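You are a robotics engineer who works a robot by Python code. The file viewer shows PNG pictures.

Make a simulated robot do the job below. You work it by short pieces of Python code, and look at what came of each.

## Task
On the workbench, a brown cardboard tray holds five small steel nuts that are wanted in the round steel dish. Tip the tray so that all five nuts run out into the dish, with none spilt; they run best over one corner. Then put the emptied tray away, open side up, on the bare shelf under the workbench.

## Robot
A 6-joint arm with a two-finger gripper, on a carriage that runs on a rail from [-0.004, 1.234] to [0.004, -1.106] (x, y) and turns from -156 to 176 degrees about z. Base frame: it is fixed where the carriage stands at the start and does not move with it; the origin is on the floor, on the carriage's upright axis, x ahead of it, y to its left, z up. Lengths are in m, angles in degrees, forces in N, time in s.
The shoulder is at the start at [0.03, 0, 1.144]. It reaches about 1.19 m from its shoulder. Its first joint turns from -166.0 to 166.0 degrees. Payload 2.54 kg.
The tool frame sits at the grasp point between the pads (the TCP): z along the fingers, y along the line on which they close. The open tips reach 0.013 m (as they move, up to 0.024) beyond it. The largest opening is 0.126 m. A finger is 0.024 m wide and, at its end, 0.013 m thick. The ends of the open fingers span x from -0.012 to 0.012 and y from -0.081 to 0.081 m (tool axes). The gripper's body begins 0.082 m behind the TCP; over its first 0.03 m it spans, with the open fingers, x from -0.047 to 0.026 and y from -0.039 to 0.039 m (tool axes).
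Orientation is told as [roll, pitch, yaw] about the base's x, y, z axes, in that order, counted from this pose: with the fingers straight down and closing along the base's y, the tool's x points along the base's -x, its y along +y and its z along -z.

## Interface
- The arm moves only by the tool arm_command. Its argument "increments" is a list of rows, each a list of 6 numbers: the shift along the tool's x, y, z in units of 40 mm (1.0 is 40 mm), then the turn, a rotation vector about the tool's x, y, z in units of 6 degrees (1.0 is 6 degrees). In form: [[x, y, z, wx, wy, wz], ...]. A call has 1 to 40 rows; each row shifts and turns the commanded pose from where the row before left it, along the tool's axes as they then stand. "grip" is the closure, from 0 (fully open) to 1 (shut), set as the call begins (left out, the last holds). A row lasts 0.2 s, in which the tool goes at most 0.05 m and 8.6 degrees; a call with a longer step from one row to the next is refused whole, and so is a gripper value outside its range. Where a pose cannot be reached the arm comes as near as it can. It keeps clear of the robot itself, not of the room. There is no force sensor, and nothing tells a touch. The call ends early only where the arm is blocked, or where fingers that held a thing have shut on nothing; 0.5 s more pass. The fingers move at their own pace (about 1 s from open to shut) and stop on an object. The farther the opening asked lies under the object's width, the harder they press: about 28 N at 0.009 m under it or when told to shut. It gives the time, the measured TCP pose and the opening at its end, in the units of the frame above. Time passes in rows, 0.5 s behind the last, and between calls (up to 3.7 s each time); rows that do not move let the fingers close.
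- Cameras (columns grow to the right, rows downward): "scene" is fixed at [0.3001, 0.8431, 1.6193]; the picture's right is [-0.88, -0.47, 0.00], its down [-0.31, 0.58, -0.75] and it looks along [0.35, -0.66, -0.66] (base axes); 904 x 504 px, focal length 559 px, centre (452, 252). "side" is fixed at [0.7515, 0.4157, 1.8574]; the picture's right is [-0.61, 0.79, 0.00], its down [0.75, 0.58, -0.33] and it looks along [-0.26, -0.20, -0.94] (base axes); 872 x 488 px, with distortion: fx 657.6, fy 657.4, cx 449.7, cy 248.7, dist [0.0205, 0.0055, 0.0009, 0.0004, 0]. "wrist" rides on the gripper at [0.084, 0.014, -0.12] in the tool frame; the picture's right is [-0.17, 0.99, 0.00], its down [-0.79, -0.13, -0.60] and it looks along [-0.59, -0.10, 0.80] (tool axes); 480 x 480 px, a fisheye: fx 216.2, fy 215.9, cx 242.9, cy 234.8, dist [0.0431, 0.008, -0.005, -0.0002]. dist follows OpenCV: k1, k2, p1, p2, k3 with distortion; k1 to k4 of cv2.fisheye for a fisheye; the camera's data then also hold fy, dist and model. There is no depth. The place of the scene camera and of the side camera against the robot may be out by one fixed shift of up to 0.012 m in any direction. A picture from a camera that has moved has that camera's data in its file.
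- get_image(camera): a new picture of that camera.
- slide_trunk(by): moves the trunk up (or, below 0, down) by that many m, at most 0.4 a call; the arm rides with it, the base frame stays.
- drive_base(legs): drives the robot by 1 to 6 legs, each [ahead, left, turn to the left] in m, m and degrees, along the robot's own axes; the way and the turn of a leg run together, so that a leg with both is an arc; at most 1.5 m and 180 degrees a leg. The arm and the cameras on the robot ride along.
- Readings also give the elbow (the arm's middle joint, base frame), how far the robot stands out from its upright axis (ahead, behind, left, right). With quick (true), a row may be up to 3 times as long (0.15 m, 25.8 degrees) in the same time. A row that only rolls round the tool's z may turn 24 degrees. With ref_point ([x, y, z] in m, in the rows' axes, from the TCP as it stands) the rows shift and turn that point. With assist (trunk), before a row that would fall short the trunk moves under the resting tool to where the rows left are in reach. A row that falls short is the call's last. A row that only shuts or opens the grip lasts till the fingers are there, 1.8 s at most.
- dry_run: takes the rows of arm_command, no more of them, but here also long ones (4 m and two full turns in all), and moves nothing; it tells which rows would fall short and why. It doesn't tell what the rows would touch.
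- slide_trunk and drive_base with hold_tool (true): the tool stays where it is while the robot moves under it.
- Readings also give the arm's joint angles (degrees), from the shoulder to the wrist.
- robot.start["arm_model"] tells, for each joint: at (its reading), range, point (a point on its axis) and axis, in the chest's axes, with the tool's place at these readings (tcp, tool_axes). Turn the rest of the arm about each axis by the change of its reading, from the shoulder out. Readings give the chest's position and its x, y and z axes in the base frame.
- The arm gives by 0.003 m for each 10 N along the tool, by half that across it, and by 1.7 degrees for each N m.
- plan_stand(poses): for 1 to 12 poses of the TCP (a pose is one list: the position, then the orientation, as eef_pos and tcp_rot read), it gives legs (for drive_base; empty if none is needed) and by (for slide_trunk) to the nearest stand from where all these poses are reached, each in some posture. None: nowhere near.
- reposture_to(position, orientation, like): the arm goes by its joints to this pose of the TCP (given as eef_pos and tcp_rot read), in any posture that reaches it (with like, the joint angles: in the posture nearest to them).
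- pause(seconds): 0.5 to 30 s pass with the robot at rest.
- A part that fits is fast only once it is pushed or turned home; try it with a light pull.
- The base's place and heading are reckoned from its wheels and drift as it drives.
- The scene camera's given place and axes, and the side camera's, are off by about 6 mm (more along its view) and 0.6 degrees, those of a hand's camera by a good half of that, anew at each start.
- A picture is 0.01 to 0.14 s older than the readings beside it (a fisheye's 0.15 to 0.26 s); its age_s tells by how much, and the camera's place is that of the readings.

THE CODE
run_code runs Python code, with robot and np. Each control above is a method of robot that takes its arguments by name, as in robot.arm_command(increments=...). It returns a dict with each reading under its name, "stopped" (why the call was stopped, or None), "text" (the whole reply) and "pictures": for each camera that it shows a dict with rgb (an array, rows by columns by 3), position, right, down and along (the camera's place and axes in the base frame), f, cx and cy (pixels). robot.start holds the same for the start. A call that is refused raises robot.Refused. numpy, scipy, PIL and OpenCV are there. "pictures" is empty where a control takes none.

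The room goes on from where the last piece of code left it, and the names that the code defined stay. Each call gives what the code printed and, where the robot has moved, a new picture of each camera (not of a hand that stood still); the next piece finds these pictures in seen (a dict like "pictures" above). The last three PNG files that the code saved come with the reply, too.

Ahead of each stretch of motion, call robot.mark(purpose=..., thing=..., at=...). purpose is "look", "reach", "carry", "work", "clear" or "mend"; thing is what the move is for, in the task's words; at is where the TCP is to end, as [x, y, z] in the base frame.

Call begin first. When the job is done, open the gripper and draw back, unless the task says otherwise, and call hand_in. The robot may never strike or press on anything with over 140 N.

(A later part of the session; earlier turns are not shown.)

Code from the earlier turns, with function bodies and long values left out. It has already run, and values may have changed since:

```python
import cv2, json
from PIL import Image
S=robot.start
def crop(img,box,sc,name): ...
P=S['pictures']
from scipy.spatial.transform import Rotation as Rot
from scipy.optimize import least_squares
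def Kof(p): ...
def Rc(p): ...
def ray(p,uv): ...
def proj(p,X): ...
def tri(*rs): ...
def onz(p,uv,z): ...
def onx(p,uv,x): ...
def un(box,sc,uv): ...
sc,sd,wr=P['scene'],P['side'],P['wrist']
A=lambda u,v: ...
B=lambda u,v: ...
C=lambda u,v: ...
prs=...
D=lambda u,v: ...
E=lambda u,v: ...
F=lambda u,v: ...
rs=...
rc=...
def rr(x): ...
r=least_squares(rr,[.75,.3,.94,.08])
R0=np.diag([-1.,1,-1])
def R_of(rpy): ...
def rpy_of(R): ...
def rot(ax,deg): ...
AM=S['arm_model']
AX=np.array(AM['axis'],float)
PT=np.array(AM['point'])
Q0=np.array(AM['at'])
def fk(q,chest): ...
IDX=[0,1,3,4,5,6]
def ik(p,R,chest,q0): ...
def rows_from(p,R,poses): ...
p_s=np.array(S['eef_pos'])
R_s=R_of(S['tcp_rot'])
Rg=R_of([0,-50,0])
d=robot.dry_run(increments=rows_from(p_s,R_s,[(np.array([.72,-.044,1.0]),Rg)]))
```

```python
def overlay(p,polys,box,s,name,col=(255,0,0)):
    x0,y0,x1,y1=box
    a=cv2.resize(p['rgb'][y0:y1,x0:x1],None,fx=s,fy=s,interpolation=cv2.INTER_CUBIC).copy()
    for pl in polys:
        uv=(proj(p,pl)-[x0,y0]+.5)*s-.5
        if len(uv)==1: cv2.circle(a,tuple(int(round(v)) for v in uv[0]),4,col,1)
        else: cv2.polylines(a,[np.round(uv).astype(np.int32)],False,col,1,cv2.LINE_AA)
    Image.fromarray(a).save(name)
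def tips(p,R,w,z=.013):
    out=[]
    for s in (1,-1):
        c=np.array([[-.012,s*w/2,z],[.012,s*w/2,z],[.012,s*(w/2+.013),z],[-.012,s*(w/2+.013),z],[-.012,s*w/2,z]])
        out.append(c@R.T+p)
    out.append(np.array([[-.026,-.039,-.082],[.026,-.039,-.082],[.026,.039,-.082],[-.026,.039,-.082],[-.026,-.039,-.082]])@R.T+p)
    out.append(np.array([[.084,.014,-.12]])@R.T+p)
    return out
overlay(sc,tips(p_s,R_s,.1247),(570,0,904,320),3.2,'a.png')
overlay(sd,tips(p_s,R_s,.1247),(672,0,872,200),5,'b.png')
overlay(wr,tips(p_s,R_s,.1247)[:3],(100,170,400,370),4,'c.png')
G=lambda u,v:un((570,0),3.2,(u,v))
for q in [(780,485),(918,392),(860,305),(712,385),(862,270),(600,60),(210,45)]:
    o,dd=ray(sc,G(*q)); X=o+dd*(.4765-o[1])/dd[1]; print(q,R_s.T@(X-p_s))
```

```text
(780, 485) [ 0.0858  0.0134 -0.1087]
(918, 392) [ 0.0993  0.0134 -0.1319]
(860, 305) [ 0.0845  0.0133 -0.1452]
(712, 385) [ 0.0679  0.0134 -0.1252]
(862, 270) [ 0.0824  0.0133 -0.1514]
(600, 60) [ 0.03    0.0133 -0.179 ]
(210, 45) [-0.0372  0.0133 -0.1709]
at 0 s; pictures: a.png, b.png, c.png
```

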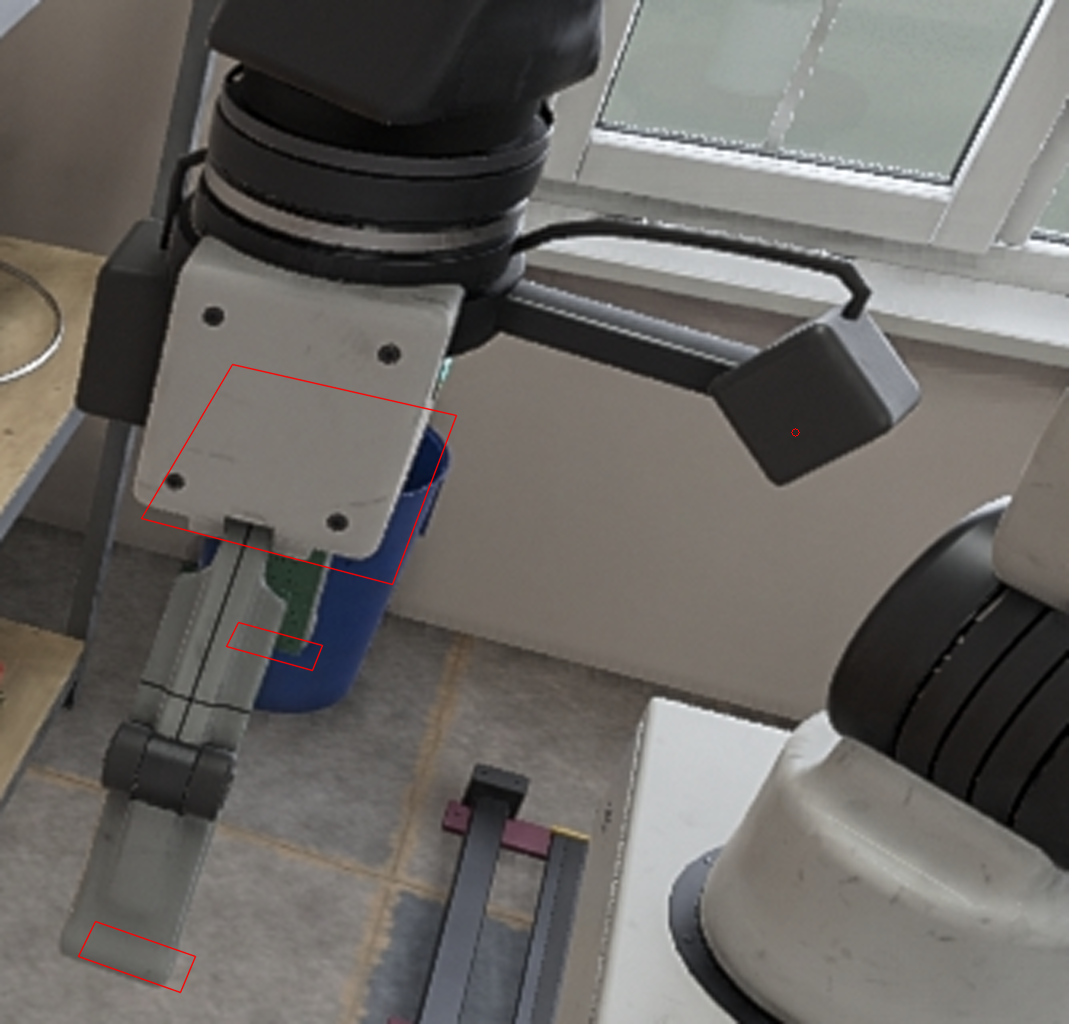

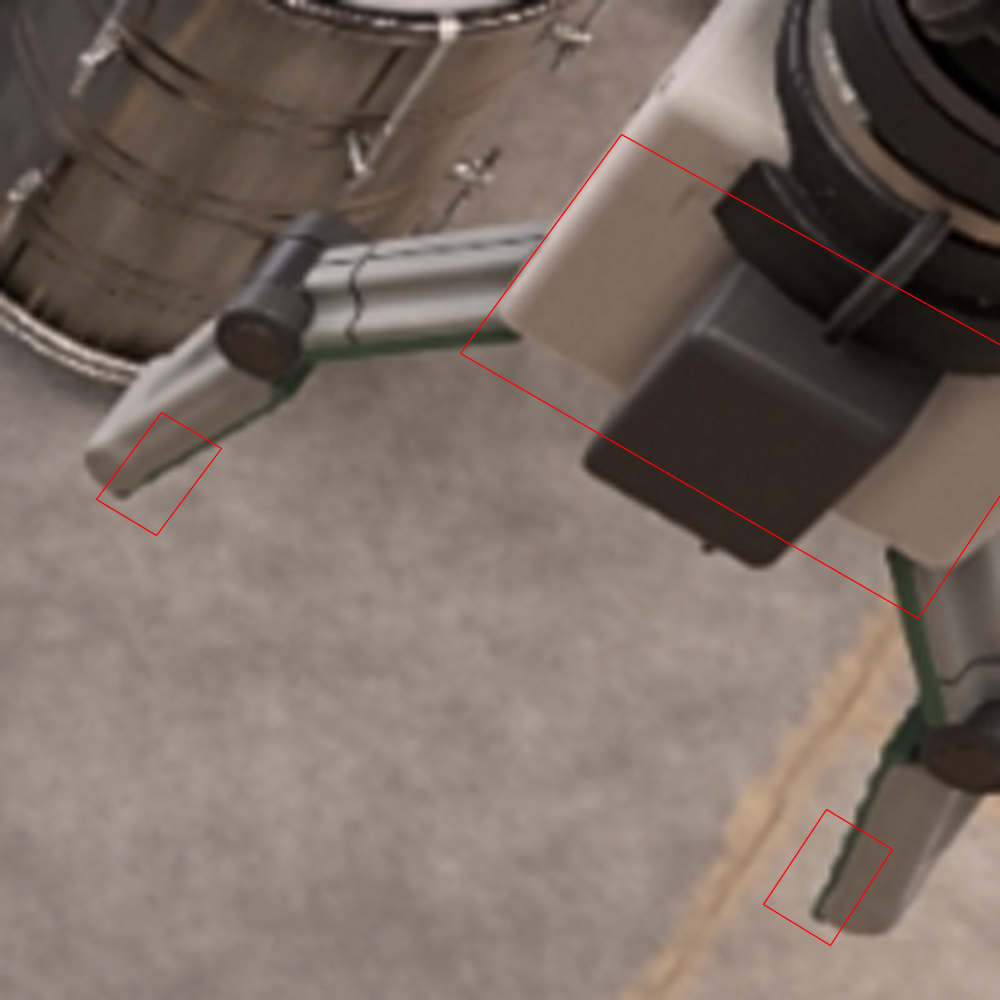

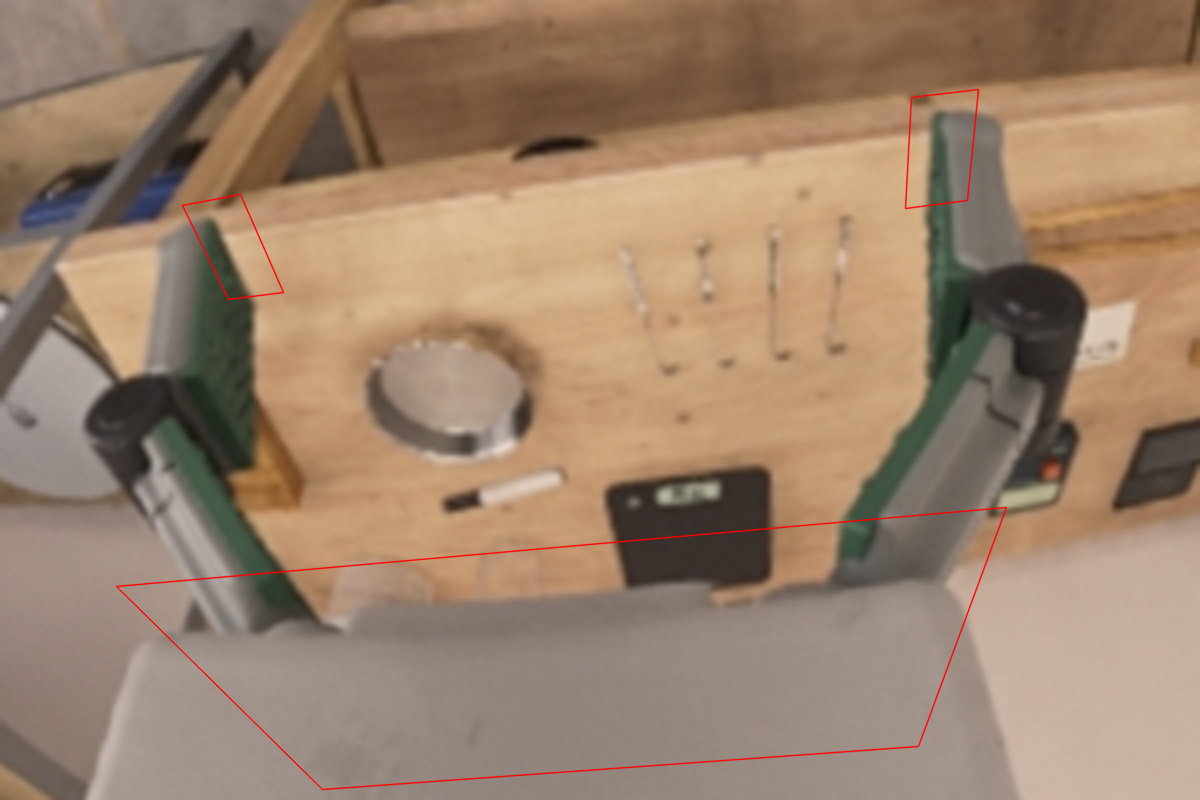

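```python
L,W,H=.168,.126,.037
ZB=.899
dish=np.array([.756,.282]); ZR=.941; RR=.0746
g_t=np.array([-.022,-W/2+.001,H-.002])   # TCP in tray frame (origin: bottom centre)
lip_t=np.array([L/2,W/2,H])
def Rtray(th,head,al=45):
    e=[-np.sin(np.radians(al)),np.cos(np.radians(al)),0]
    return rot([0,0,1],head-al)@rot(e,th)
def tool_from_lip(lip,Rt): return lip+Rt@(g_t-lip_t),Rt@Rg
for zc in (.90,.78):
  for Hend in (45,90,120,150):
    q,_=ik(np.array([.784,-.043,.934]),Rg,[0,0,zc],[0,15,0,100,0,25,0])
    print('trunk',zc,'Hend',Hend,q.round(0))
    for i,th in enumerate(np.linspace(0,140,29)):
        Rt=Rtray(th,45+(Hend-45)*min(1,th/90))
        lip=np.r_[dish,np.interp(th,[0,45,90,140],[1.0,.975,.945,.93])]
        p,R=tool_from_lip(lip,Rt);q,e=ik(p,R,[0,0,zc],q)
        if i%4==0: print('  ',th,q.round(0),p.round(3),'wrist',fk(q,[0,0,zc])[2][5].round(3),'cam',(p+R@[.1,.014,-.13]).round(3))
```

```text
trunk 0.9 Hend 45 [  4.  16.   0. 108.  13.  15. -15.]
   0.0 [-20.  -1.   0. 119. -36.  26.  46.] [0.65  0.157 0.998] wrist [0.469 0.157 1.15 ] cam [0.486 0.171 1.005]
   20.0 [-23.   4.   0. 105. -30.  52.  29.] [0.656 0.163 1.043] wrist [0.518 0.206 1.229] cam [0.499 0.184 1.086]
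   40.0 [-26.  14.   0.  88. -32.  77.  19.] [0.676 0.183 1.081] wrist [0.586 0.273 1.279] cam [0.533 0.218 1.155]
   60.0 [-29.  28.   0.  68. -37.  99.   7.] [0.707 0.214 1.105] wrist [0.664 0.351 1.292] cam [0.584 0.269 1.201]
   80.0 [-31.  46.   0.  43. -49. 119. -10.] [0.744 0.251 1.112] wrist [0.744 0.431 1.264] cam [0.647 0.332 1.218]
   100.0 [-33.  72.   0.   6. -75. 132. -45.] [0.784 0.291 1.103] wrist [0.794 0.498 1.199] cam [0.713 0.398 1.206]
   120.0 [-35.  78.   0.   6. -92. 127. -63.] [0.822 0.329 1.078] wrist [0.797 0.541 1.099] cam [0.775 0.46  1.167]
   140.0 [ -36.   85.    0.    6. -109.  121.  -82.] [0.853 0.36  1.037] wrist [0.804 0.561 0.983] cam [0.825 0.51  1.099]
trunk 0.9 Hend 90 [  4.  16.   0. 108.  13.  15. -15.]
   0.0 [-20.  -1.   0. 119. -36.  26.  46.] [0.65  0.157 0.998] wrist [0.469 0.157 1.15 ] cam [0.486 0.171 1.005]
   20.0 [-18.   4.   0. 105. -21.  46.  12.] [0.679 0.148 1.043] wrist [0.535 0.165 1.229] cam [0.52  0.141 1.086]
   40.0 [-21.  13.   0.  89. -25.  64.  -5.] [0.715 0.162 1.081] wrist [0.599 0.215 1.279] cam [0.568 0.145 1.155]
   60.0 [-26.  22.   0.  76. -36.  77. -18.] [0.747 0.198 1.105] wrist [0.641 0.296 1.292] cam [0.614 0.185 1.201]
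   80.0 [-32.  29.   0.  69. -50.  84. -29.] [0.767 0.251 1.112] wrist [0.651 0.388 1.264] cam [0.64  0.25  1.218]
   100.0 [-38.  37.   0.  65. -65.  90. -36.] [0.769 0.308 1.103] wrist [0.642 0.48  1.203] cam [0.644 0.334 1.206]
   120.0 [-42.  46.   0.  60. -80.  98. -42.] [0.769 0.362 1.078] wrist [0.642 0.557 1.113] cam [0.644 0.421 1.167]
   140.0 [-45.  55.   0.  58. -95. 103. -49.] [0.769 0.406 1.037] wrist [0.642 0.601 1.003] cam [0.644 0.491 1.099]
trunk 0.9 Hend 120 [  4.  16.   0. 108.  13.  15. -15.]
   0.0 [-20.  -1.   0. 119. -36.  26.  46.] [0.65  0.157 0.998] wrist [0.469 0.157 1.15 ] cam [0.486 0.171 1.005]
   20.0 [-15.   5.   0. 104. -14.  43.  -1.] [0.695 0.14  1.043] wrist [0.55  0.141 1.229] cam [0.538 0.114 1.086]
   40.0 [-17.  14.   0.  88. -18.  58. -23.] [0.744 0.155 1.081] wrist [0.618 0.181 1.279] cam [0.605 0.106 1.155]
   60.0 [-23.  20.   0.  79. -29.  64. -39.] [0.777 0.2   1.105] wrist [0.644 0.256 1.292] cam [0.655 0.142 1.201]
   80.0 [-29.  21.   0.  81. -45.  60. -48.] [0.78  0.259 1.112] wrist [0.614 0.33  1.264] cam [0.667 0.202 1.218]
   100.0 [-37.  21.   0.  88. -67.  59. -43.] [0.754 0.312 1.103] wrist [0.558 0.396 1.203] cam [0.633 0.271 1.206]
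   120.0 [-43.  26.   0.  91. -88.  69. -35.] [0.728 0.358 1.078] wrist [0.519 0.463 1.113] cam [0.589 0.346 1.167]
   140.0 [ -47.   34.    0.   94. -105.   80.  -31.] [0.706 0.396 1.037] wrist [0.497 0.501 1.003] cam [0.554 0.407 1.099]
trunk 0.9 Hend 150 [  4.  16.   0. 108.  13.  15. -15.]
   0.0 [-20.  -1.   0. 119. -36.  26.  46.] [0.65  0.157 0.998] wrist [0.469 0.157 1.15 ] cam [0.486 0.171 1.005]
   20.0 [-12.   7.   0. 102.  -5.  42. -15.] [0.712 0.134 1.043] wrist [0.568 0.118 1.229] cam [0.559 0.09  1.086]
   40.0 [-14.  16.   0.  85.  -8.  55. -42.] [0.773 0.156 1.081] wrist [0.645 0.152 1.279] cam [0.65  0.076 1.155]
   60.0 [-19.  20.   0.  79. -16.  55. -64.] [0.803 0.212 1.105] wrist [0.659 0.219 1.292] cam [0.709 0.116 1.201]
   80.0 [-24.  16.   0.  87. -25.  40. -81.] [0.788 0.272 1.112] wrist [0.608 0.261 1.264] cam [0.713 0.17  1.218]
   100.0 [-30.  10.   0. 101. -58.  25. -65.] [0.74  0.307 1.103] wrist [0.528 0.282 1.203] cam [0.655 0.211 1.206]
   120.0 [ -37.   10.    0.  112. -110.   35.  -22.] [0.693 0.334 1.078] wrist [0.461 0.321 1.113] cam [0.579 0.254 1.167]
   140.0 [ -41.   16.    0.  119. -134.   58.   -8.] [0.655 0.356 1.037] wrist [0.422 0.343 1.003] cam [0.518 0.289 1.099]
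trunk 0.78 Hend 45 [  4.  10.   0. 101.   7.  28.  -9.]
   0.0 [-20.  -5.   0. 109. -25.  38.  33.] [0.65  0.157 0.998] wrist [0.469 0.157 1.15 ] cam [0.486 0.171 1.005]
   20.0 [-23.   2.   0.  93. -26.  64.  22.] [0.656 0.163 1.043] wrist [0.518 0.206 1.229] cam [0.499 0.184 1.086]
   40.0 [-26.  14.   0.  74. -31.  88.  12.] [0.676 0.183 1.081] wrist [0.586 0.273 1.279] cam [0.533 0.218 1.155]
   60.0 [-29.  31.   0.  51. -40. 111.  -2.] [0.707 0.214 1.105] wrist [0.664 0.351 1.292] cam [0.584 0.269 1.201]
   80.0 [-31.  60.   0.   6. -63. 132. -35.] [0.744 0.251 1.112] wrist [0.739 0.43  1.263] cam [0.647 0.332 1.218]
   100.0 [-34.  65.   0.   6. -81. 128. -53.] [0.784 0.291 1.103] wrist [0.751 0.49  1.181] cam [0.713 0.398 1.206]
   120.0 [-36.  72.   0.   6. -99. 122. -72.] [0.822 0.329 1.078] wrist [0.77  0.534 1.077] cam [0.775 0.46  1.167]
   140.0 [ -36.   79.    0.    6. -114.  116.  -90.] [0.853 0.36  1.037] wrist [0.791 0.555 0.965] cam [0.825 0.51  1.099]
trunk 0.78 Hend 90 [  4.  10.   0. 101.   7.  28.  -9.]
   0.0 [-20.  -5.   0. 109. -25.  38.  33.] [0.65  0.157 0.998] wrist [0.469 0.157 1.15 ] cam [0.486 0.171 1.005]
   20.0 [-18.   2.   0.  93. -18.  59.   6.] [0.679 0.148 1.043] wrist [0.535 0.165 1.229] cam [0.52  0.141 1.086]
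   40.0 [-21.  13.   0.  76. -23.  77. -11.] [0.715 0.162 1.081] wrist [0.599 0.215 1.279] cam [0.568 0.145 1.155]
   60.0 [-26.  23.   0.  61. -35.  89. -26.] [0.747 0.198 1.105] wrist [0.641 0.296 1.292] cam [0.614 0.185 1.201]
   80.0 [-32.  31.   0.  54. -49.  93. -40.] [0.767 0.251 1.112] wrist [0.651 0.388 1.264] cam [0.64  0.25  1.218]
   100.0 [-38.  37.   0.  51. -66.  95. -48.] [0.769 0.308 1.103] wrist [0.642 0.48  1.203] cam [0.644 0.334 1.206]
   120.0 [-42.  45.   0.  49. -82. 100. -55.] [0.769 0.362 1.078] wrist [0.642 0.557 1.113] cam [0.644 0.421 1.167]
   140.0 [-45.  51.   0.  51. -98. 102. -60.] [0.769 0.406 1.037] wrist [0.642 0.601 1.003] cam [0.644 0.491 1.099]
trunk 0.78 Hend 120 [  4.  10.   0. 101.   7.  28.  -9.]
   0.0 [-20.  -5.   0. 109. -25.  38.  33.] [0.65  0.157 0.998] wrist [0.469 0.157 1.15 ] cam [0.486 0.171 1.005]
   20.0 [-15.   3.   0.  92. -11.  57.  -5.] [0.695 0.14  1.043] wrist [0.55  0.141 1.229] cam [0.538 0.114 1.086]
   40.0 [-17.  14.   0.  75. -16.  71. -27.] [0.744 0.155 1.081] wrist [0.618 0.181 1.279] cam [0.605 0.106 1.155]
   60.0 [-23.  21.   0.  64. -27.  76. -45.] [0.777 0.2   1.105] wrist [0.644 0.256 1.292] cam [0.655 0.142 1.201]
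   80.0 [-29.  21.   0.  67. -40.  70. -58.] [0.78  0.259 1.112] wrist [0.614 0.33  1.264] cam [0.667 0.202 1.218]
   100.0 [-37.  19.   0.  76. -61.  65. -56.] [0.754 0.312 1.103] wrist [0.558 0.396 1.203] cam [0.633 0.271 1.206]
   120.0 [-43.  22.   0.  83. -83.  70. -48.] [0.728 0.358 1.078] wrist [0.519 0.463 1.113] cam [0.589 0.346 1.167]
   140.0 [ -47.   27.    0.   89. -103.   77.  -43.] [0.706 0.396 1.037] wrist [0.497 0.501 1.003] cam [0.554 0.407 1.099]
trunk 0.78 Hend 150 [  4.  10.   0. 101.   7.  28.  -9.]
   0.0 [-20.  -5.   0. 109. -25.  38.  33.] [0.65  0.157 0.998] wrist [0.469 0.157 1.15 ] cam [0.486 0.171 1.005]
   20.0 [-12.   5.   0.  91.  -4.  55. -16.] [0.712 0.134 1.043] wrist [0.568 0.118 1.229] cam [0.559 0.09  1.086]
   40.0 [-14.  16.   0.  72.  -7.  68. -44.] [0.773 0.156 1.081] wrist [0.645 0.152 1.279] cam [0.65  0.076 1.155]
   60.0 [-19.  21.   0.  64. -14.  68. -68.] [0.803 0.212 1.105] wrist [0.659 0.219 1.292] cam [0.709 0.116 1.201]
   80.0 [-24.  16.   0.  74. -20.  53. -88.] [0.788 0.272 1.112] wrist [0.608 0.261 1.264] cam [0.713 0.17  1.218]
   100.0 [-30.   8.   0.  90. -40.  34. -85.] [0.74  0.307 1.103] wrist [0.528 0.282 1.203] cam [0.655 0.211 1.206]
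   120.0 [-37.   5.   0. 104. -90.  33. -46.] [0.693 0.334 1.078] wrist [0.461 0.321 1.113] cam [0.579 0.254 1.167]
   140.0 [ -41.    7.    0.  114. -126.   48.  -22.] [0.655 0.356 1.037] wrist [0.422 0.343 1.003] cam [0.518 0.289 1.099]
at 0 s; pictures: none, as the robot has not moved
```

```python
for zc in (.854,.78):
  for y in (.2,.3,.4):
    q,e=ik(np.array([.735,y,.335]),Rg,[0,0,zc],[-30,60,0,100,-140,50,140]);pts=fk(q,[0,0,zc])[2]
    el,wc=pts[3],pts[5]
    print(zc,y,q.round(0),e.round(4),'elbow',el,'wrist',wc,'x at .87',el[0]+(wc[0]-el[0])*(el[2]-.87)/(el[2]-wc[2]),'x at .72',el[0]+(wc[0]-el[0])*(el[2]-.72)/(el[2]-wc[2]))
from scipy.spatial.transform import Slerp
from scipy.interpolate import CubicSpline
def ease(n):
    t=np.arange(1,n+1)/n; return t*t*(3-2*t)
def line(p0,Ra,p1,Rb,n):
    sl=Slerp([0,1],Rot.from_matrix([Ra,Rb])); return [(p0+(p1-p0)*s,sl(s).as_matrix()) for s in ease(n)]
def bez(cp,s):
    cp=[np.array(c,float) for c in cp]
    while len(cp)>1: cp=[a+(b-a)*s for a,b in zip(cp[:-1],cp[1:])]
    return cp[0]
def show(poses,zc,q,step=2):
    for i,(p,R) in enumerate(poses):
        q2,e=ik(p,R,[0,0,zc],q)
        if i%step==0 or i==len(poses)-1: print(i,p.round(3),q2.round(0),'dq',np.abs(q2-q).max().round(1),'wrist',fk(q2,[0,0,zc])[2][5].round(3),round(e,4))
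        q=q2
    return q
pre=np.array([.745,-.043,.995])
q=show(line(p_s-[0,0,.30],R_s,pre,Rg,22),.844,Q0)
print('post',tri(ray(sc,(513,205)),ray(sd,(215,255))))
print([onx(sc,q,.682) for q in [(513,205),(527,0),(522,40)]],[onx(sd,q,.682) for q in [(215,255),(0,40)]])
```

```text
0.854 0.2 [ -21.   73.    0.   97. -151.   34.  169.] 0.0 elbow [0.4304 0.1527 0.9818] wrist [0.5544 0.2    0.4866] x at .87 0.4584000054914208 x at .72 0.49594941698287803
0.854 0.3 [ -30.   75.    0.   91. -134.   32.  159.] 0.0 elbow [0.405  0.2145 0.9695] wrist [0.5544 0.3    0.4866] x at .87 0.4357728639300363 x at .72 0.4821749576003187
0.854 0.4 [ -37.   78.    0.   82. -116.   31.  146.] 0.0 elbow [0.3775 0.2651 0.9485] wrist [0.5544 0.4    0.4866] x at .87 0.40758500677544635 x at .72 0.46501540843051015
0.78 0.2 [ -21.   64.    0.  104. -148.   31.  166.] 0.0 elbow [0.4064 0.1436 0.9742] wrist [0.5544 0.2    0.4866] x at .87 0.43801624070445877 x at .72 0.48354035287377717
0.78 0.3 [ -30.   66.    0.   97. -131.   30.  155.] 0.0 elbow [0.3851 0.2031 0.9607] wrist [0.5544 0.3    0.4866] x at .87 0.41745769637482494 x at .72 0.47102527502049657
0.78 0.4 [ -37.   69.    0.   88. -113.   30.  142.] 0.0 elbow [0.3624 0.2535 0.9388] wrist [0.5544 0.4    0.4866] x at .87 0.3916038542902647 x at .72 0.45528663143344206
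0 [0.334 0.46  1.029] [-57.   5.   0.  94.  -0.  90.  57.] dq 0.3 wrist [0.333 0.46  1.265] 0.0
2 [0.353 0.437 1.028] [-55.   3.   0.  96.  -2.  88.  55.] dq 1.3 wrist [0.342 0.438 1.263] 0.0
4 [0.386 0.396 1.025] [-50.   0.   0.  99.  -5.  85.  51.] dq 2.3 wrist [0.359 0.397 1.259] 0.0
6 [0.431 0.342 1.021] [-44.  -3.   0. 103.  -9.  80.  45.] dq 3.3 wrist [0.382 0.342 1.252] 0.0
8 [0.483 0.278 1.017] [-36.  -5.   0. 106. -11.  73.  38.] dq 4.1 wrist [0.409 0.278 1.241] 0.0
10 [0.538 0.21  1.012] [-27.  -6.   0. 109. -13.  64.  31.] dq 4.7 wrist [0.439 0.21  1.226] 0.0
12 [0.594 0.142 1.008] [-18.  -6.   0. 111. -12.  54.  22.] dq 5.1 wrist [0.47  0.142 1.208] 0.0
14 [0.646 0.078 1.003] [ -9.  -3.   0. 110.  -8.  44.  14.] dq 4.8 wrist [0.501 0.078 1.189] 0.0
16 [0.691 0.024 1.   ] [ -3.   0.   0. 109.  -3.  36.   5.] dq 4.5 wrist [0.529 0.024 1.171] 0.0
18 [ 0.724 -0.017  0.997] [  2.   3.   0. 108.   3.  30.  -4.] dq 4.0 wrist [ 0.55  -0.017  1.156] 0.0
20 [ 0.743 -0.04   0.995] [  4.   5.   0. 106.   7.  27.  -9.] dq 2.2 wrist [ 0.563 -0.04   1.148] 0.0
21 [ 0.745 -0.043  0.995] [  5.   6.   0. 106.   8.  27. -10.] dq 0.8 wrist [ 0.564 -0.043  1.147] 0.0
post (array([ 0.6885, -0.1202,  0.8375]), [0.028, 0.028])
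[array([ 0.682 , -0.1769,  0.8129]), array([ 0.682 , -0.154 ,  1.2894]), array([ 0.682 , -0.1457,  1.2198])] [array([ 0.682 , -0.4698,  0.1092]), array([ 0.682 , -0.3513,  1.1574])]
at 0 s; pictures: none, as the robot has not moved
```

```python
robot.mark(purpose='reach',thing='brown cardboard tray',at=[.784,-.043,.934])
r=robot.slide_trunk(by=-.35);print(r['text'])
cur=[np.array(r['eef_pos']),R_of(r['tcp_rot'])]
def go(poses,grip=None,dry=True):
    global last
    rows=rows_from(cur[0],cur[1],poses)
    if dry:
        d=robot.dry_run(increments=rows)
        if 'every row is in reach' not in d['text']:
            print('DRY',d['text']);return None
    kw={} if grip is None else {'grip':grip}
    last=robot.arm_command(increments=rows,**kw);print(last['stopped'],last['text'])
    if last['stopped'] is None: cur[0],cur[1]=poses[-1]
    else: cur[0],cur[1]=np.array(last['eef_pos']),R_of(last['tcp_rot'])
    print('aim',poses[-1][0],rpy_of(poses[-1][1]))
    return last
if r['stopped'] is None:
    pre=np.array([.75,-.043,.995])
    go(line(cur[0],cur[1],pre,Rg,22),grip=.72)
```

```text
t: 4.7
eef_pos: [0.3317, 0.4642, 0.9792]
tcp_rot: [-0.1, 0.0, 0.0]
width: 0.1242
joint angles: [-56.9, 5.2, 0.0, 93.2, 0.0, 90.0, 56.9]
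elbow: [0.0551, 0.0361, 1.2373]
trunk travel left (down, up): [-0.014, 0.476]
robot x, y, heading: [0.0019, -0.0007, 0.1]
stands out: [0.384, 0.238, 1.464, 1.337]
chest position: [0.0001, -0.0003, 0.794]
chest axes: [[1.0, 0.0, 0.0], [0.0, 1.0, 0.0], [0.0, 0.0, 1.0]]
None t: 9.7
eef_pos: [0.7499, -0.0444, 0.9943]
tcp_rot: [0.3, -49.9, 0.0]
width: 0.034
joint angles: [4.9, 5.1, 0.0, 103.0, 6.3, 40.4, -8.0]
elbow: [0.0674, -0.0031, 1.2415]
joints allow a turn about the tool's z of: [180.0, -160.0]
trunk travel left (down, up): [-0.014, 0.476]
robot x, y, heading: [0.0019, -0.0007, 0.1]
stands out: [0.778, 0.238, 1.464, 1.337]
chest position: [0.0001, -0.0003, 0.7942]
chest axes: [[1.0, 0.0, 0.0], [0.0, 1.0, 0.0], [0.0, 0.0, 1.0]]
aim [ 0.75  -0.043  0.995] [  0. -50.   0.]
at 10 s; pictures: scene, wrist, side
```

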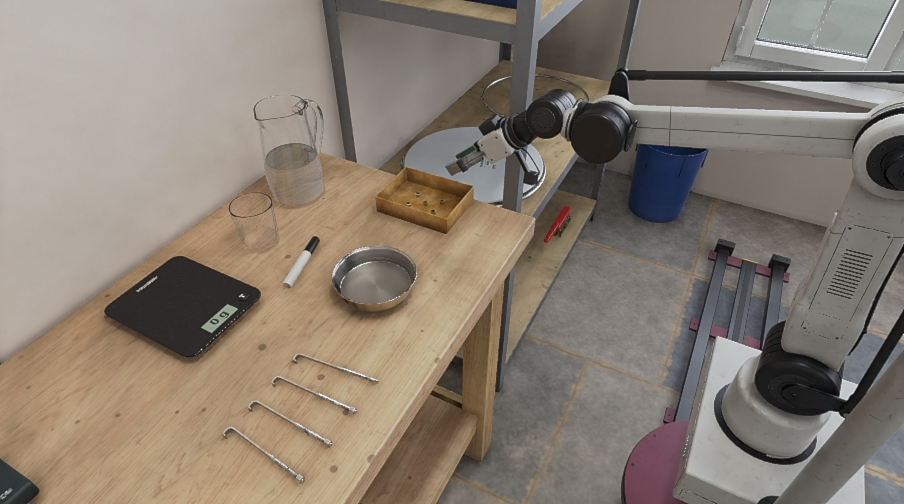

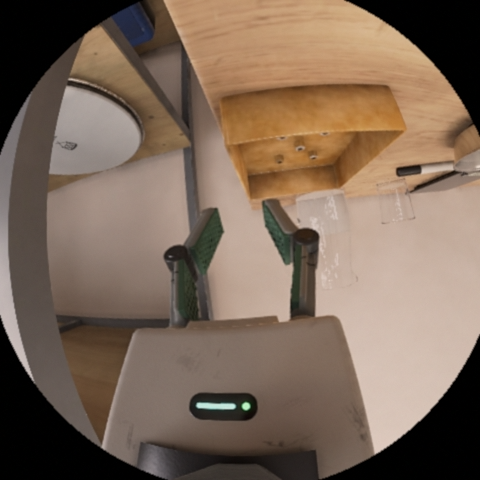

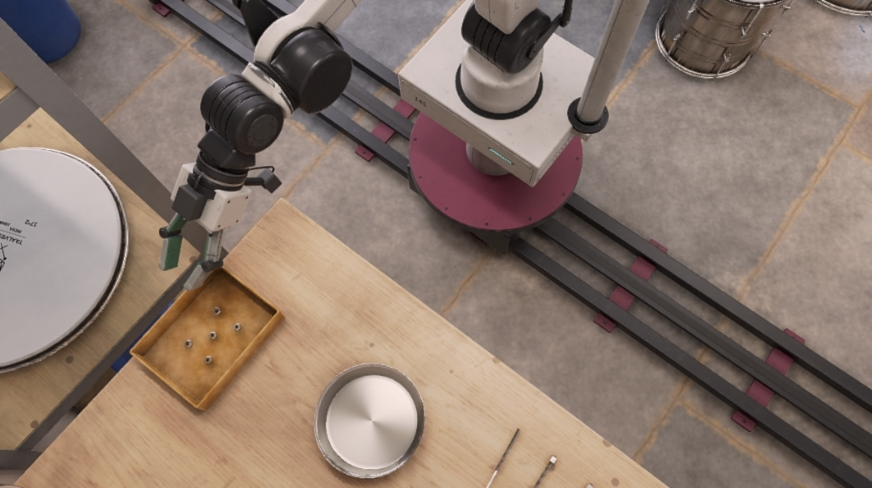

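```python
L1=np.linalg.norm(PT[3]-PT[1]);L2=np.linalg.norm(PT[4]-PT[3])
def fk(q,chest):
    h=rot([0,0,-1],q[0]);u=h[:,0];z=np.array([0,0,1.])
    sh=np.array(chest,float)+[.03,0,0];a,b=np.radians([q[1],q[3]])
    el=sh+L1*(np.sin(a)*u+np.cos(a)*z);w4=el+L2*(np.sin(b)*u+np.cos(b)*z);wc=w4+.1*u
    R=h@rot([1,0,0],q[4])@rot([0,1,0],q[5]-90)@rot([0,0,-1],q[6])@R0
    return wc+.2358*R[:,2],R,np.array([sh,sh,sh,el,w4,wc,wc+.065*R[:,2]])
p,R,pts=fk(last['joint angles'],last['chest position']);print(p,rpy_of(R),pts[3])
p,R,pts=fk(S['joint angles'],S['chest position']);print(p,rpy_of(R),pts[3])
V1=dict(seen)
w1=V1['wrist'];print({k:v for k,v in w1.items() if k!='rgb'})
def traypolys(c,Rt=np.eye(3)):
    k=np.array([[-1,-1],[1,-1],[1,1],[-1,1],[-1,-1]])*[L/2,W/2]
    out=[np.c_[k,np.full(5,h)]@Rt.T+c for h in (0,H)]
    return out+[np.array([out[0][i],out[1][i]]) for i in range(4)]
tc=np.array([.806,.0195,ZB])
pm,Rm=np.array(last['eef_pos']),R_of(last['tcp_rot'])
overlay(w1,traypolys(tc)+tips(pm,Rm,.034,.022)[:2],(170,60,430,280),4.5,'a.png')
crop(w1['rgb'],(200,70,420,220),6,'b.png')
overlay(V1['side'],tips(pm,Rm,.034,.022),(130,140,300,310),6,'c.png')
```

```text
[ 0.7504 -0.0452  0.9949] [  0.2953 -49.8932   0.0493] [ 0.0697 -0.0037  1.2396]
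[0.3301 0.4614 1.3302] [0.  0.  0.1] [0.0512 0.0319 1.5897]
{'position': array([ 0.6041, -0.0308,  1.0068]), 'right': array([0.1007, 0.9865, 0.1289]), 'down': array([ 0.0524, -0.1346,  0.9896]), 'along': array([ 0.9936, -0.0929, -0.0653]), 'f': 216.2, 'cx': 242.9, 'cy': 234.8, 'fy': 215.9, 'dist': array([ 0.0431,  0.008 , -0.005 , -0.0002]), 'model': 'fisheye', 'age_s': 0.212}
at 10 s; pictures: a.png, b.png, c.png
```

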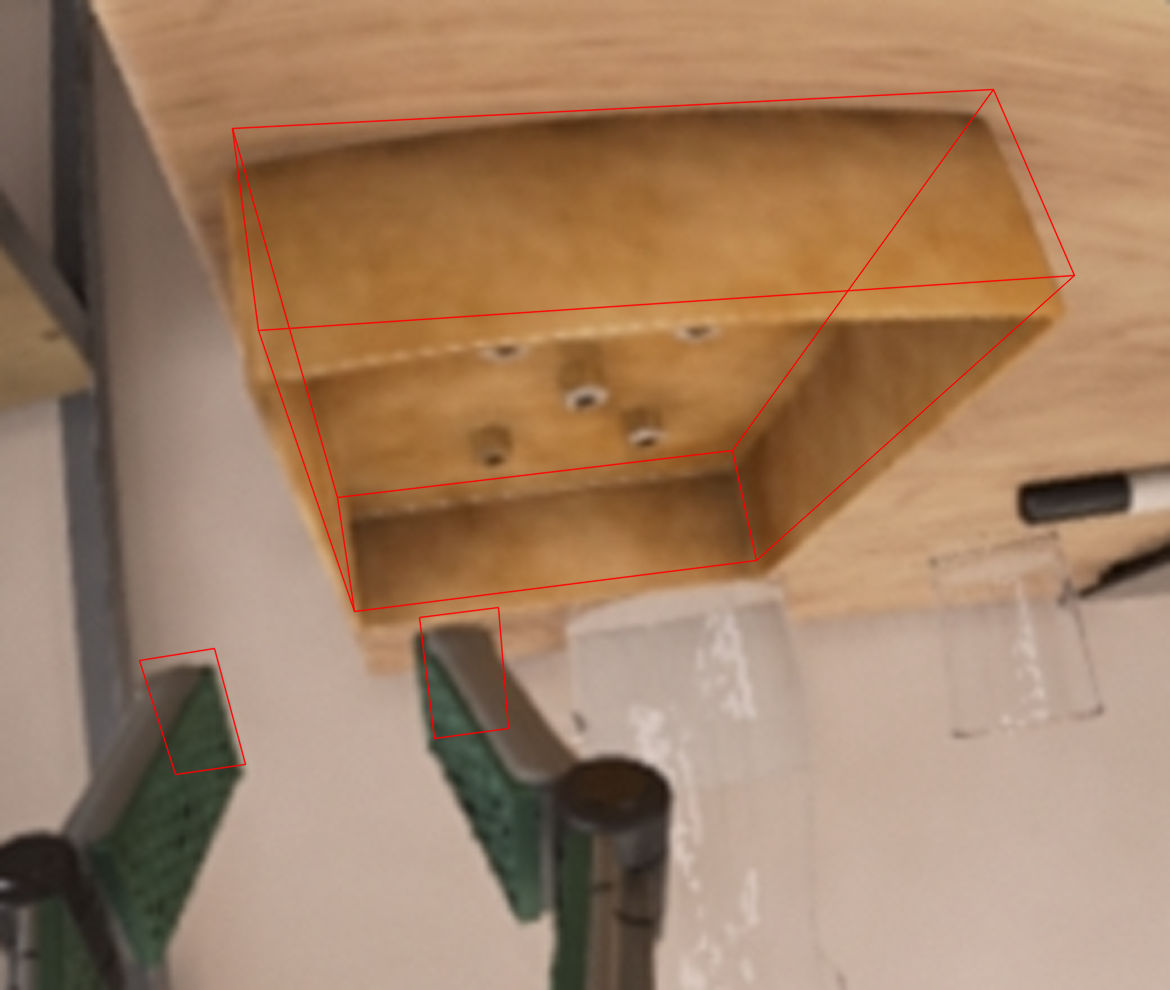

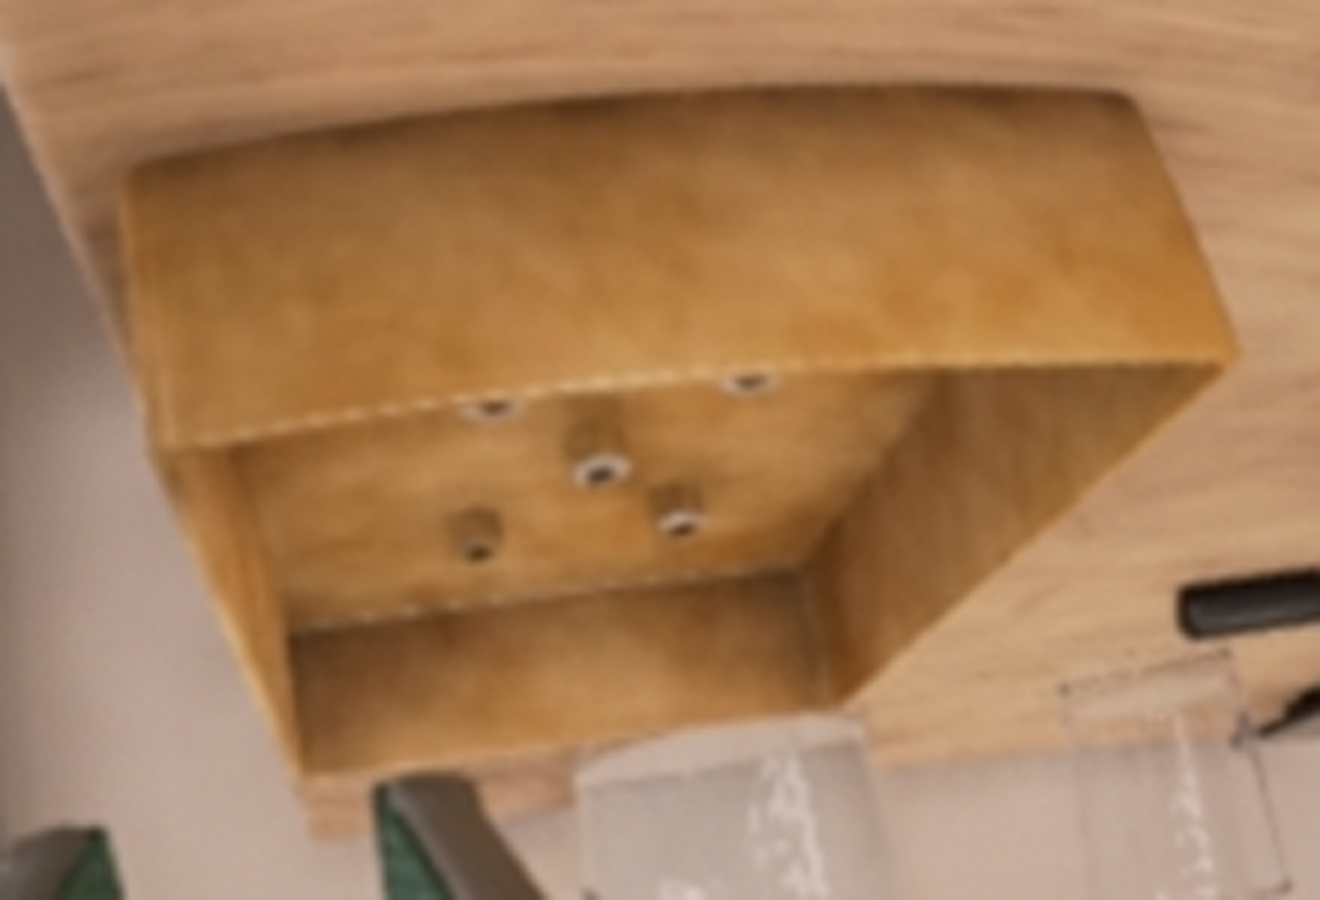

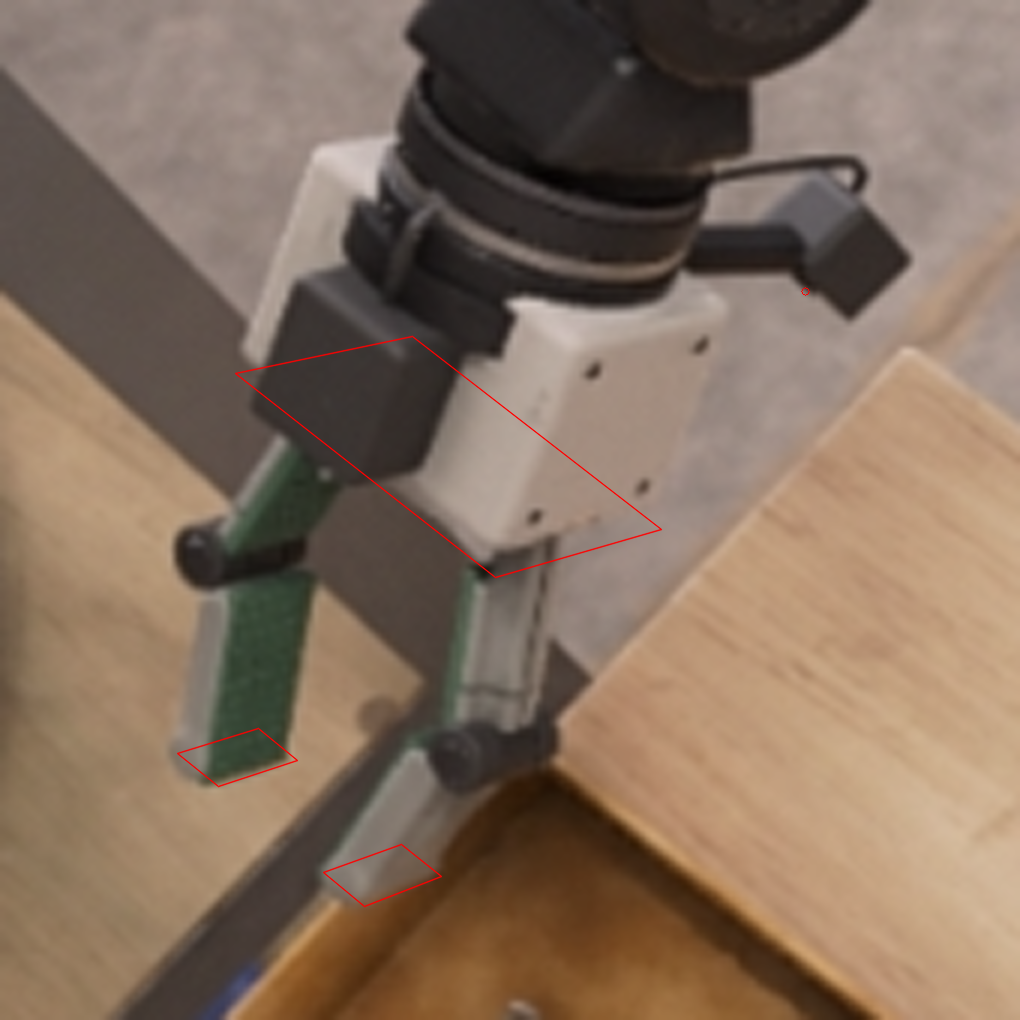

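```python
Wb=lambda u,v:un((200,70),6,(u,v)); Wa=lambda u,v:un((170,60),4.5,(u,v)); Sc=lambda u,v:un((130,140),6,(u,v)); Sb=lambda u,v:un((672,0),5,(u,v)); W0=lambda u,v:un((100,170),4,(u,v))
def adj(p,x):
    q=dict(p);R=Rc(p);q['position']=np.array(p['position'])+R@x[:3];R2=R@Rot.from_rotvec(x[3:6]).as_matrix()
    q['right'],q['down'],q['along']=R2.T;return q
# tray corner observations: (sx,sy,top)
obsT=[('sc',(1,-1,1),A(517,101)),('sc',(-1,-1,1),A(923,216)),('sc',(-1,1,1),A(760,417)),('sc',(1,1,1),A(332,278)),('sc',(-1,1,0),A(758,500)),('sc',(1,1,0),A(341,367)),('sc',(-1,-1,0),A(919,295)),
('sd',(1,-1,1),B(56,613)),('sd',(-1,-1,1),B(565,59)),('sd',(-1,1,1),B(958,362)),('sd',(1,1,1),B(464,951)),('sd',(-1,1,0),B(990,405)),('sd',(1,1,0),B(510,964)),
('w1',(-1,-1,0),Wb(120,167)),('w1',(-1,1,0),Wb(1133,94)),('w1',(-1,1,1),Wb(1243,355)),('w1',(-1,-1,1),Wb(152,447)),('w1',(1,-1,1),Wb(296,782)),('w1',(1,1,1),Wb(845,706))]
free={'n1':[('sc',A(587,261)),('sd',B(405,561)),('w1',Wb(478,551))],'n2':[('sc',A(532,319)),('sd',B(525,659)),('w1',Wb(681,522))],'n3':[('sc',A(632,313)),('sd',B(553,510)),('w1',Wb(600,472))],
'n4':[('sc',A(734,305)),('sd',B(578,365)),('w1',Wb(493,405))],'n5':[('sc',A(680,365)),('sd',B(700,460)),('w1',Wb(748,381))],
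'bc':[('sc',E(684,64)),('sd',Sc(907,346)),('w0',W0(55,268))],'dish':[('sc',A(333,812)),('sd',D(505,497))],
'knot1':[('sc',E(343,560)),('sd',(495,358)),('w0',W0(506,197))],'knot2':[('sc',E(108,905)),('sd',(606,442)),('w0',W0(755,160))]}
pm1,Rm1=pm.copy(),Rm.copy()
def resid(x,rep=False):
    cams={'sc':adj(sc,x[0:6]),'sd':adj(sd,x[6:12]),'w0':adj(wr,x[12:18]),'w1':adj(w1,x[12:18])}
    cx,cy,zb,yaw,l,w,h,tz=x[18:26];out=[]
    for c,s,uv in obsT:
        X=rot([0,0,1],yaw)@(np.array(s)*[l/2,w/2,h])+[cx,cy,zb];out+=list((proj(cams[c],X)[0]-uv)/.6)
    for i,(k,ob) in enumerate(free.items()):
        for c,uv in ob: out+=list((proj(cams[c],x[26+3*i:29+3*i])[0]-uv)/(1. if 'knot' in k else .6))
    for c,t,uv in [('w1',(.011,-.017,tz),Wa(212,666)),('w1',(-.011,-.017,tz),Wa(243,772)),('w1',(.011,.017,tz),Wa(414,632)),('w1',(-.011,.017,tz),Wa(428,745)),
                   ('sd',(-.011,-.017,tz),Sc(210,784)),('sd',(.011,-.017,tz),Sc(287,757))]:
        out+=list((proj(cams[c],pm1+Rm1@np.array(t))[0]-uv)/1.2)
    for c,t,uv in [('sc',(0,.079,.012),G(115,968)),('sd',(-.011,-.068,.013),Sb(123,498)),('sd',(-.011,.068,.013),Sb(815,917)),('sc',(.011,-.068,.013),G(301,657)),('w0',(.011,-.068,.013),W0(212,218)),('w0',(.011,.068,.013),W0(934,114))]:
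        out+=list((proj(cams[c],p_s+R_s@np.array(t))[0]-uv)/2.)
    for o,s in ((0,1),(6,1),(12,.45)):
        out+=list(x[o:o+3]/(.006*s))+list(x[o+3:o+6]/(np.radians(.5)*s))
    out.append((tz-.0235)/.001)
    return np.array(out)
c0={'sc':sc,'sd':sd,'w0':wr,'w1':w1}
x0=np.r_[np.zeros(18),.806,.0195,.899,0.01,L,W,H,.023,np.concatenate([tri(*[ray(c0[c],uv) for c,uv in ob])[0] for ob in free.values()])]
rb=least_squares(resid,x0,x_scale='jac');X=rb.x
sg=np.sqrt(np.diag(np.linalg.inv(rb.jac.T@rb.jac)))
print(rb.cost,np.abs(rb.fun).max());print(X[:18].reshape(3,6));print('tray',X[18:26],sg[18:26]);print(dict(zip(free,X[26:].reshape(-1,3))))
CAL={'scene':X[0:6],'side':X[6:12],'wrist':X[12:18]}
cal=lambda V,c:adj(V[c],CAL[c])
def rr(x):
    return [np.linalg.norm(onz(cal(P,'side'),q,x[2])[:2]-x[:2])-x[3] for q in rs]+[np.linalg.norm(onz(cal(P,'scene'),q,x[2])[:2]-x[:2])-x[3] for q in rc]
r=least_squares(rr,[.75,.3,.94,.08]);print('rim',r.x,np.abs(r.fun).max())
print('shelf corner',tri(ray(cal(P,'scene'),E(480,757)),ray(cal(P,'wrist'),F(305,192))))
print('leg foot',onz(cal(P,'scene'),E(497,912),0),onz(cal(P,'wrist'),F(322,150),0))
```

```text
25.5823715390132 2.296343633064879
[[ 0.0013  0.0026 -0.0057  0.0031 -0.0005  0.0029]
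 [-0.0009 -0.0012  0.002  -0.0044  0.0005  0.0011]
 [ 0.0013 -0.0024 -0.0039  0.0014 -0.0031  0.0002]]
tray [0.8066 0.0207 0.9003 1.0327 0.1679 0.1277 0.038  0.0238] [0.0011 0.0005 0.0009 0.1723 0.0006 0.0006 0.0005 0.0009]
{'n1': array([0.837 , 0.0012, 0.9105]), 'n2': array([0.8361, 0.0411, 0.9099]), 'n3': array([0.8065, 0.0207, 0.9106]), 'n4': array([0.7769, 0.    , 0.9111]), 'n5': array([0.7763, 0.0398, 0.9112]), 'bc': array([ 0.5825, -0.0542,  0.8964]), 'dish': array([0.7579, 0.2825, 0.911 ]), 'knot1': array([0.5811, 0.3669, 0.8989]), 'knot2': array([0.5804, 0.5578, 0.8986])}
rim [0.7573 0.2824 0.9417 0.0749] 0.0023035131232377465
shelf corner (array([0.6254, 0.0841, 0.2941]), [0.0102, 0.0102])
leg foot [0.6289 0.0412 0.    ] [0.6293 0.0483 0.    ]
at 10 s; pictures: none, as the robot has not moved
```

```python
tc=X[18:21].copy();yaw=X[21];L,W,H=X[22:25];ZB=tc[2]
dish=np.array([.7575,.2824]);ZR=.942;RR=.075
g_t=np.array([-.020,-W/2+.0012,H-.004]);lip_t=np.array([L/2,W/2,H])
Rt0=rot([0,0,1],yaw);pg=tc+Rt0@g_t;print(pg)
zc=.794
for Hend in (90,105,120):
    q,_=ik(pg,Rg,[0,0,zc],last['joint angles'])
    print('Hend',Hend,q.round(0))
    for i,th in enumerate(np.linspace(0,140,29)):
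        Rt=Rtray(th,45+(Hend-45)*min(1,th/90))
        lip=np.r_[dish,np.interp(th,[0,45,90,140],[1.0,.975,.945,.93])]
        p,R=tool_from_lip(lip,Rt);q,e=ik(p,R,[0,0,zc],q)
        if i%4==0: print('  ',th,q.round(0),p.round(3),'wrist',fk(q,[0,0,zc])[2][5].round(3),'w4',fk(q,[0,0,zc])[2][4].round(3),round(e,4))
for y in (.2,.3,.4):
  for x in (.42,.735):
    q,e=ik(np.array([x,y,.335]),Rg,[0,0,zc],[-30,60,0,150,-30,50,40]);pts=fk(q,[0,0,zc])[2]
    print(x,y,q.round(0),e.round(4),'elbow',pts[3],'w4',pts[4],'wrist',pts[5])
for y in (.25,.35):
    print(robot.dry_run(increments=rows_from(cur[0],cur[1],[(np.array([.65,.25,1.05]),Rg),(np.array([.42,.35,1.0]),Rg),(np.array([.42,.35,.7]),Rg),(np.array([.6,y,.45]),Rg),(np.array([.74,y,.33]),Rg)]))['text'])
```

```text
[ 0.7878 -0.0423  0.9343]
Hend 90 [  4.  12.   0. 111.   5.  40.  -7.]
   0.0 [-19.  -4.   0. 103. -22.  44.  29.] [0.654 0.156 0.996] wrist [0.473 0.156 1.148] w4 [0.379 0.123 1.148] 0.0
   20.0 [-18.   3.   0.  92. -18.  56.   7.] [0.682 0.147 1.041] wrist [0.538 0.164 1.227] w4 [0.443 0.133 1.227] 0.0
   40.0 [-20.  13.   0.  83. -25.  68.  -7.] [0.718 0.16  1.079] wrist [0.602 0.214 1.278] w4 [0.508 0.179 1.278] 0.0
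   60.0 [-26.  23.   0.  78. -36.  77. -18.] [0.751 0.196 1.104] wrist [0.645 0.294 1.291] w4 [0.555 0.251 1.291] 0.0
   80.0 [-32.  31.   0.  78. -50.  84. -30.] [0.771 0.249 1.111] wrist [0.654 0.387 1.264] w4 [0.569 0.334 1.264] 0.0
   100.0 [-38.  37.   0.  83. -65.  91. -39.] [0.773 0.307 1.103] wrist [0.646 0.478 1.203] w4 [0.567 0.417 1.203] 0.0
   120.0 [-42.  45.   0.  89. -81.  99. -50.] [0.773 0.36  1.079] wrist [0.646 0.556 1.114] w4 [0.571 0.489 1.114] 0.0
   140.0 [-44.  52.   0.  99. -98. 101. -64.] [0.773 0.405 1.038] wrist [0.646 0.6   1.004] w4 [0.574 0.53  1.004] 0.0
Hend 105 [  4.  12.   0. 111.   5.  40.  -7.]
   0.0 [-19.  -4.   0. 103. -22.  44.  29.] [0.654 0.156 0.996] wrist [0.473 0.156 1.148] w4 [0.379 0.123 1.148] 0.0
   20.0 [-16.   3.   0.  92. -15.  55.   2.] [0.69  0.143 1.041] wrist [0.545 0.152 1.227] w4 [0.45  0.123 1.227] 0.0
   40.0 [-19.  13.   0.  83. -21.  64. -15.] [0.733 0.156 1.079] wrist [0.611 0.196 1.278] w4 [0.516 0.164 1.278] 0.0
   60.0 [-24.  22.   0.  78. -33.  70. -28.] [0.766 0.196 1.104] wrist [0.645 0.275 1.291] w4 [0.553 0.234 1.291] 0.0
   80.0 [-31.  26.   0.  81. -48.  73. -39.] [0.778 0.253 1.111] wrist [0.633 0.36  1.264] w4 [0.547 0.309 1.264] 0.0
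   100.0 [-38.  28.   0.  88. -64.  78. -46.] [0.767 0.31  1.103] wrist [0.599 0.443 1.203] w4 [0.52  0.381 1.203] 0.0
   120.0 [-43.  33.   0.  98. -81.  85. -52.] [0.753 0.362 1.079] wrist [0.579 0.517 1.114] w4 [0.506 0.449 1.114] 0.0
   140.0 [-46.  40.   0. 109. -98.  88. -62.] [0.741 0.405 1.038] wrist [0.567 0.56  1.004] w4 [0.498 0.488 1.004] 0.0
Hend 120 [  4.  12.   0. 111.   5.  40.  -7.]
   0.0 [-19.  -4.   0. 103. -22.  44.  29.] [0.654 0.156 0.996] wrist [0.473 0.156 1.148] w4 [0.379 0.123 1.148] 0.0
   20.0 [-15.   4.   0.  92. -11.  54.  -4.] [0.698 0.139 1.041] wrist [0.553 0.139 1.227] w4 [0.457 0.114 1.227] 0.0
   40.0 [-17.  14.   0.  83. -17.  62. -24.] [0.747 0.154 1.079] wrist [0.622 0.18  1.278] w4 [0.526 0.151 1.278] 0.0
   60.0 [-22.  21.   0.  79. -29.  64. -39.] [0.781 0.199 1.104] wrist [0.648 0.255 1.291] w4 [0.555 0.217 1.291] 0.0
   80.0 [-29.  22.   0.  82. -43.  62. -51.] [0.784 0.258 1.111] wrist [0.619 0.329 1.264] w4 [0.531 0.28  1.264] 0.0
   100.0 [-37.  20.   0.  92. -62.  63. -54.] [0.759 0.311 1.103] wrist [0.563 0.396 1.203] w4 [0.483 0.336 1.203] 0.0
   120.0 [-43.  23.   0. 103. -81.  70. -55.] [0.732 0.358 1.079] wrist [0.524 0.463 1.114] w4 [0.451 0.395 1.114] 0.0
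   140.0 [-47.  29.   0. 116. -99.  74. -60.] [0.71  0.396 1.038] wrist [0.502 0.502 1.004] w4 [0.433 0.429 1.004] 0.0
0.42 0.2 [-44.  88.   0. 219. -39.  56.  56.] 0.0 elbow [0.3532 0.3087 0.8093] w4 [0.1671 0.1309 0.4866] wrist [0.2394 0.2    0.4866]
0.735 0.2 [-21.  76.   0. 176. -23.  44.  31.] 0.0 elbow [0.4363 0.155  0.8985] w4 [0.4609 0.1644 0.4866] wrist [0.5544 0.2    0.4866]
0.42 0.3 [-55.  82.   0. 205. -44.  64.  66.] 0.0 elbow [0.2832 0.3627 0.8597] w4 [0.1821 0.218  0.4866] wrist [0.2394 0.3    0.4866]
0.735 0.3 [-30.  77.   0. 170. -31.  48.  42.] 0.0 elbow [0.4084 0.2165 0.8937] w4 [0.4676 0.2503 0.4866] wrist [0.5544 0.3    0.4866]
0.42 0.4 [-62.  78.   0. 192. -47.  69.  71.] 0.0 elbow [0.2325 0.3869 0.8905] w4 [0.193  0.3114 0.4866] wrist [0.2394 0.4    0.4866]
0.735 0.4 [-37.  79.   0. 163. -36.  52.  50.] 0.0 elbow [0.3787 0.266  0.8813] w4 [0.4749 0.3393 0.4866] wrist [0.5544 0.4    0.4866]
would fall short: row 3, 4, 5 (row 3: the arm would meet the robot's body; short by 0.053 m and 0.0 degrees; no clear posture reaches the last pose from here; it does with the tool turned by [-7.0, 11.0, -8.0] degrees about the base axes; with assist the robot looks for a place from which the rows are in reach)
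would fall short: row 3, 4, 5 (row 3: the arm would meet the robot's body; short by 0.053 m and 0.0 degrees; another posture of the arm reaches the last pose; with assist the robot looks for a place from which the rows are in reach)
at 10 s; pictures: scene, wrist, side
```

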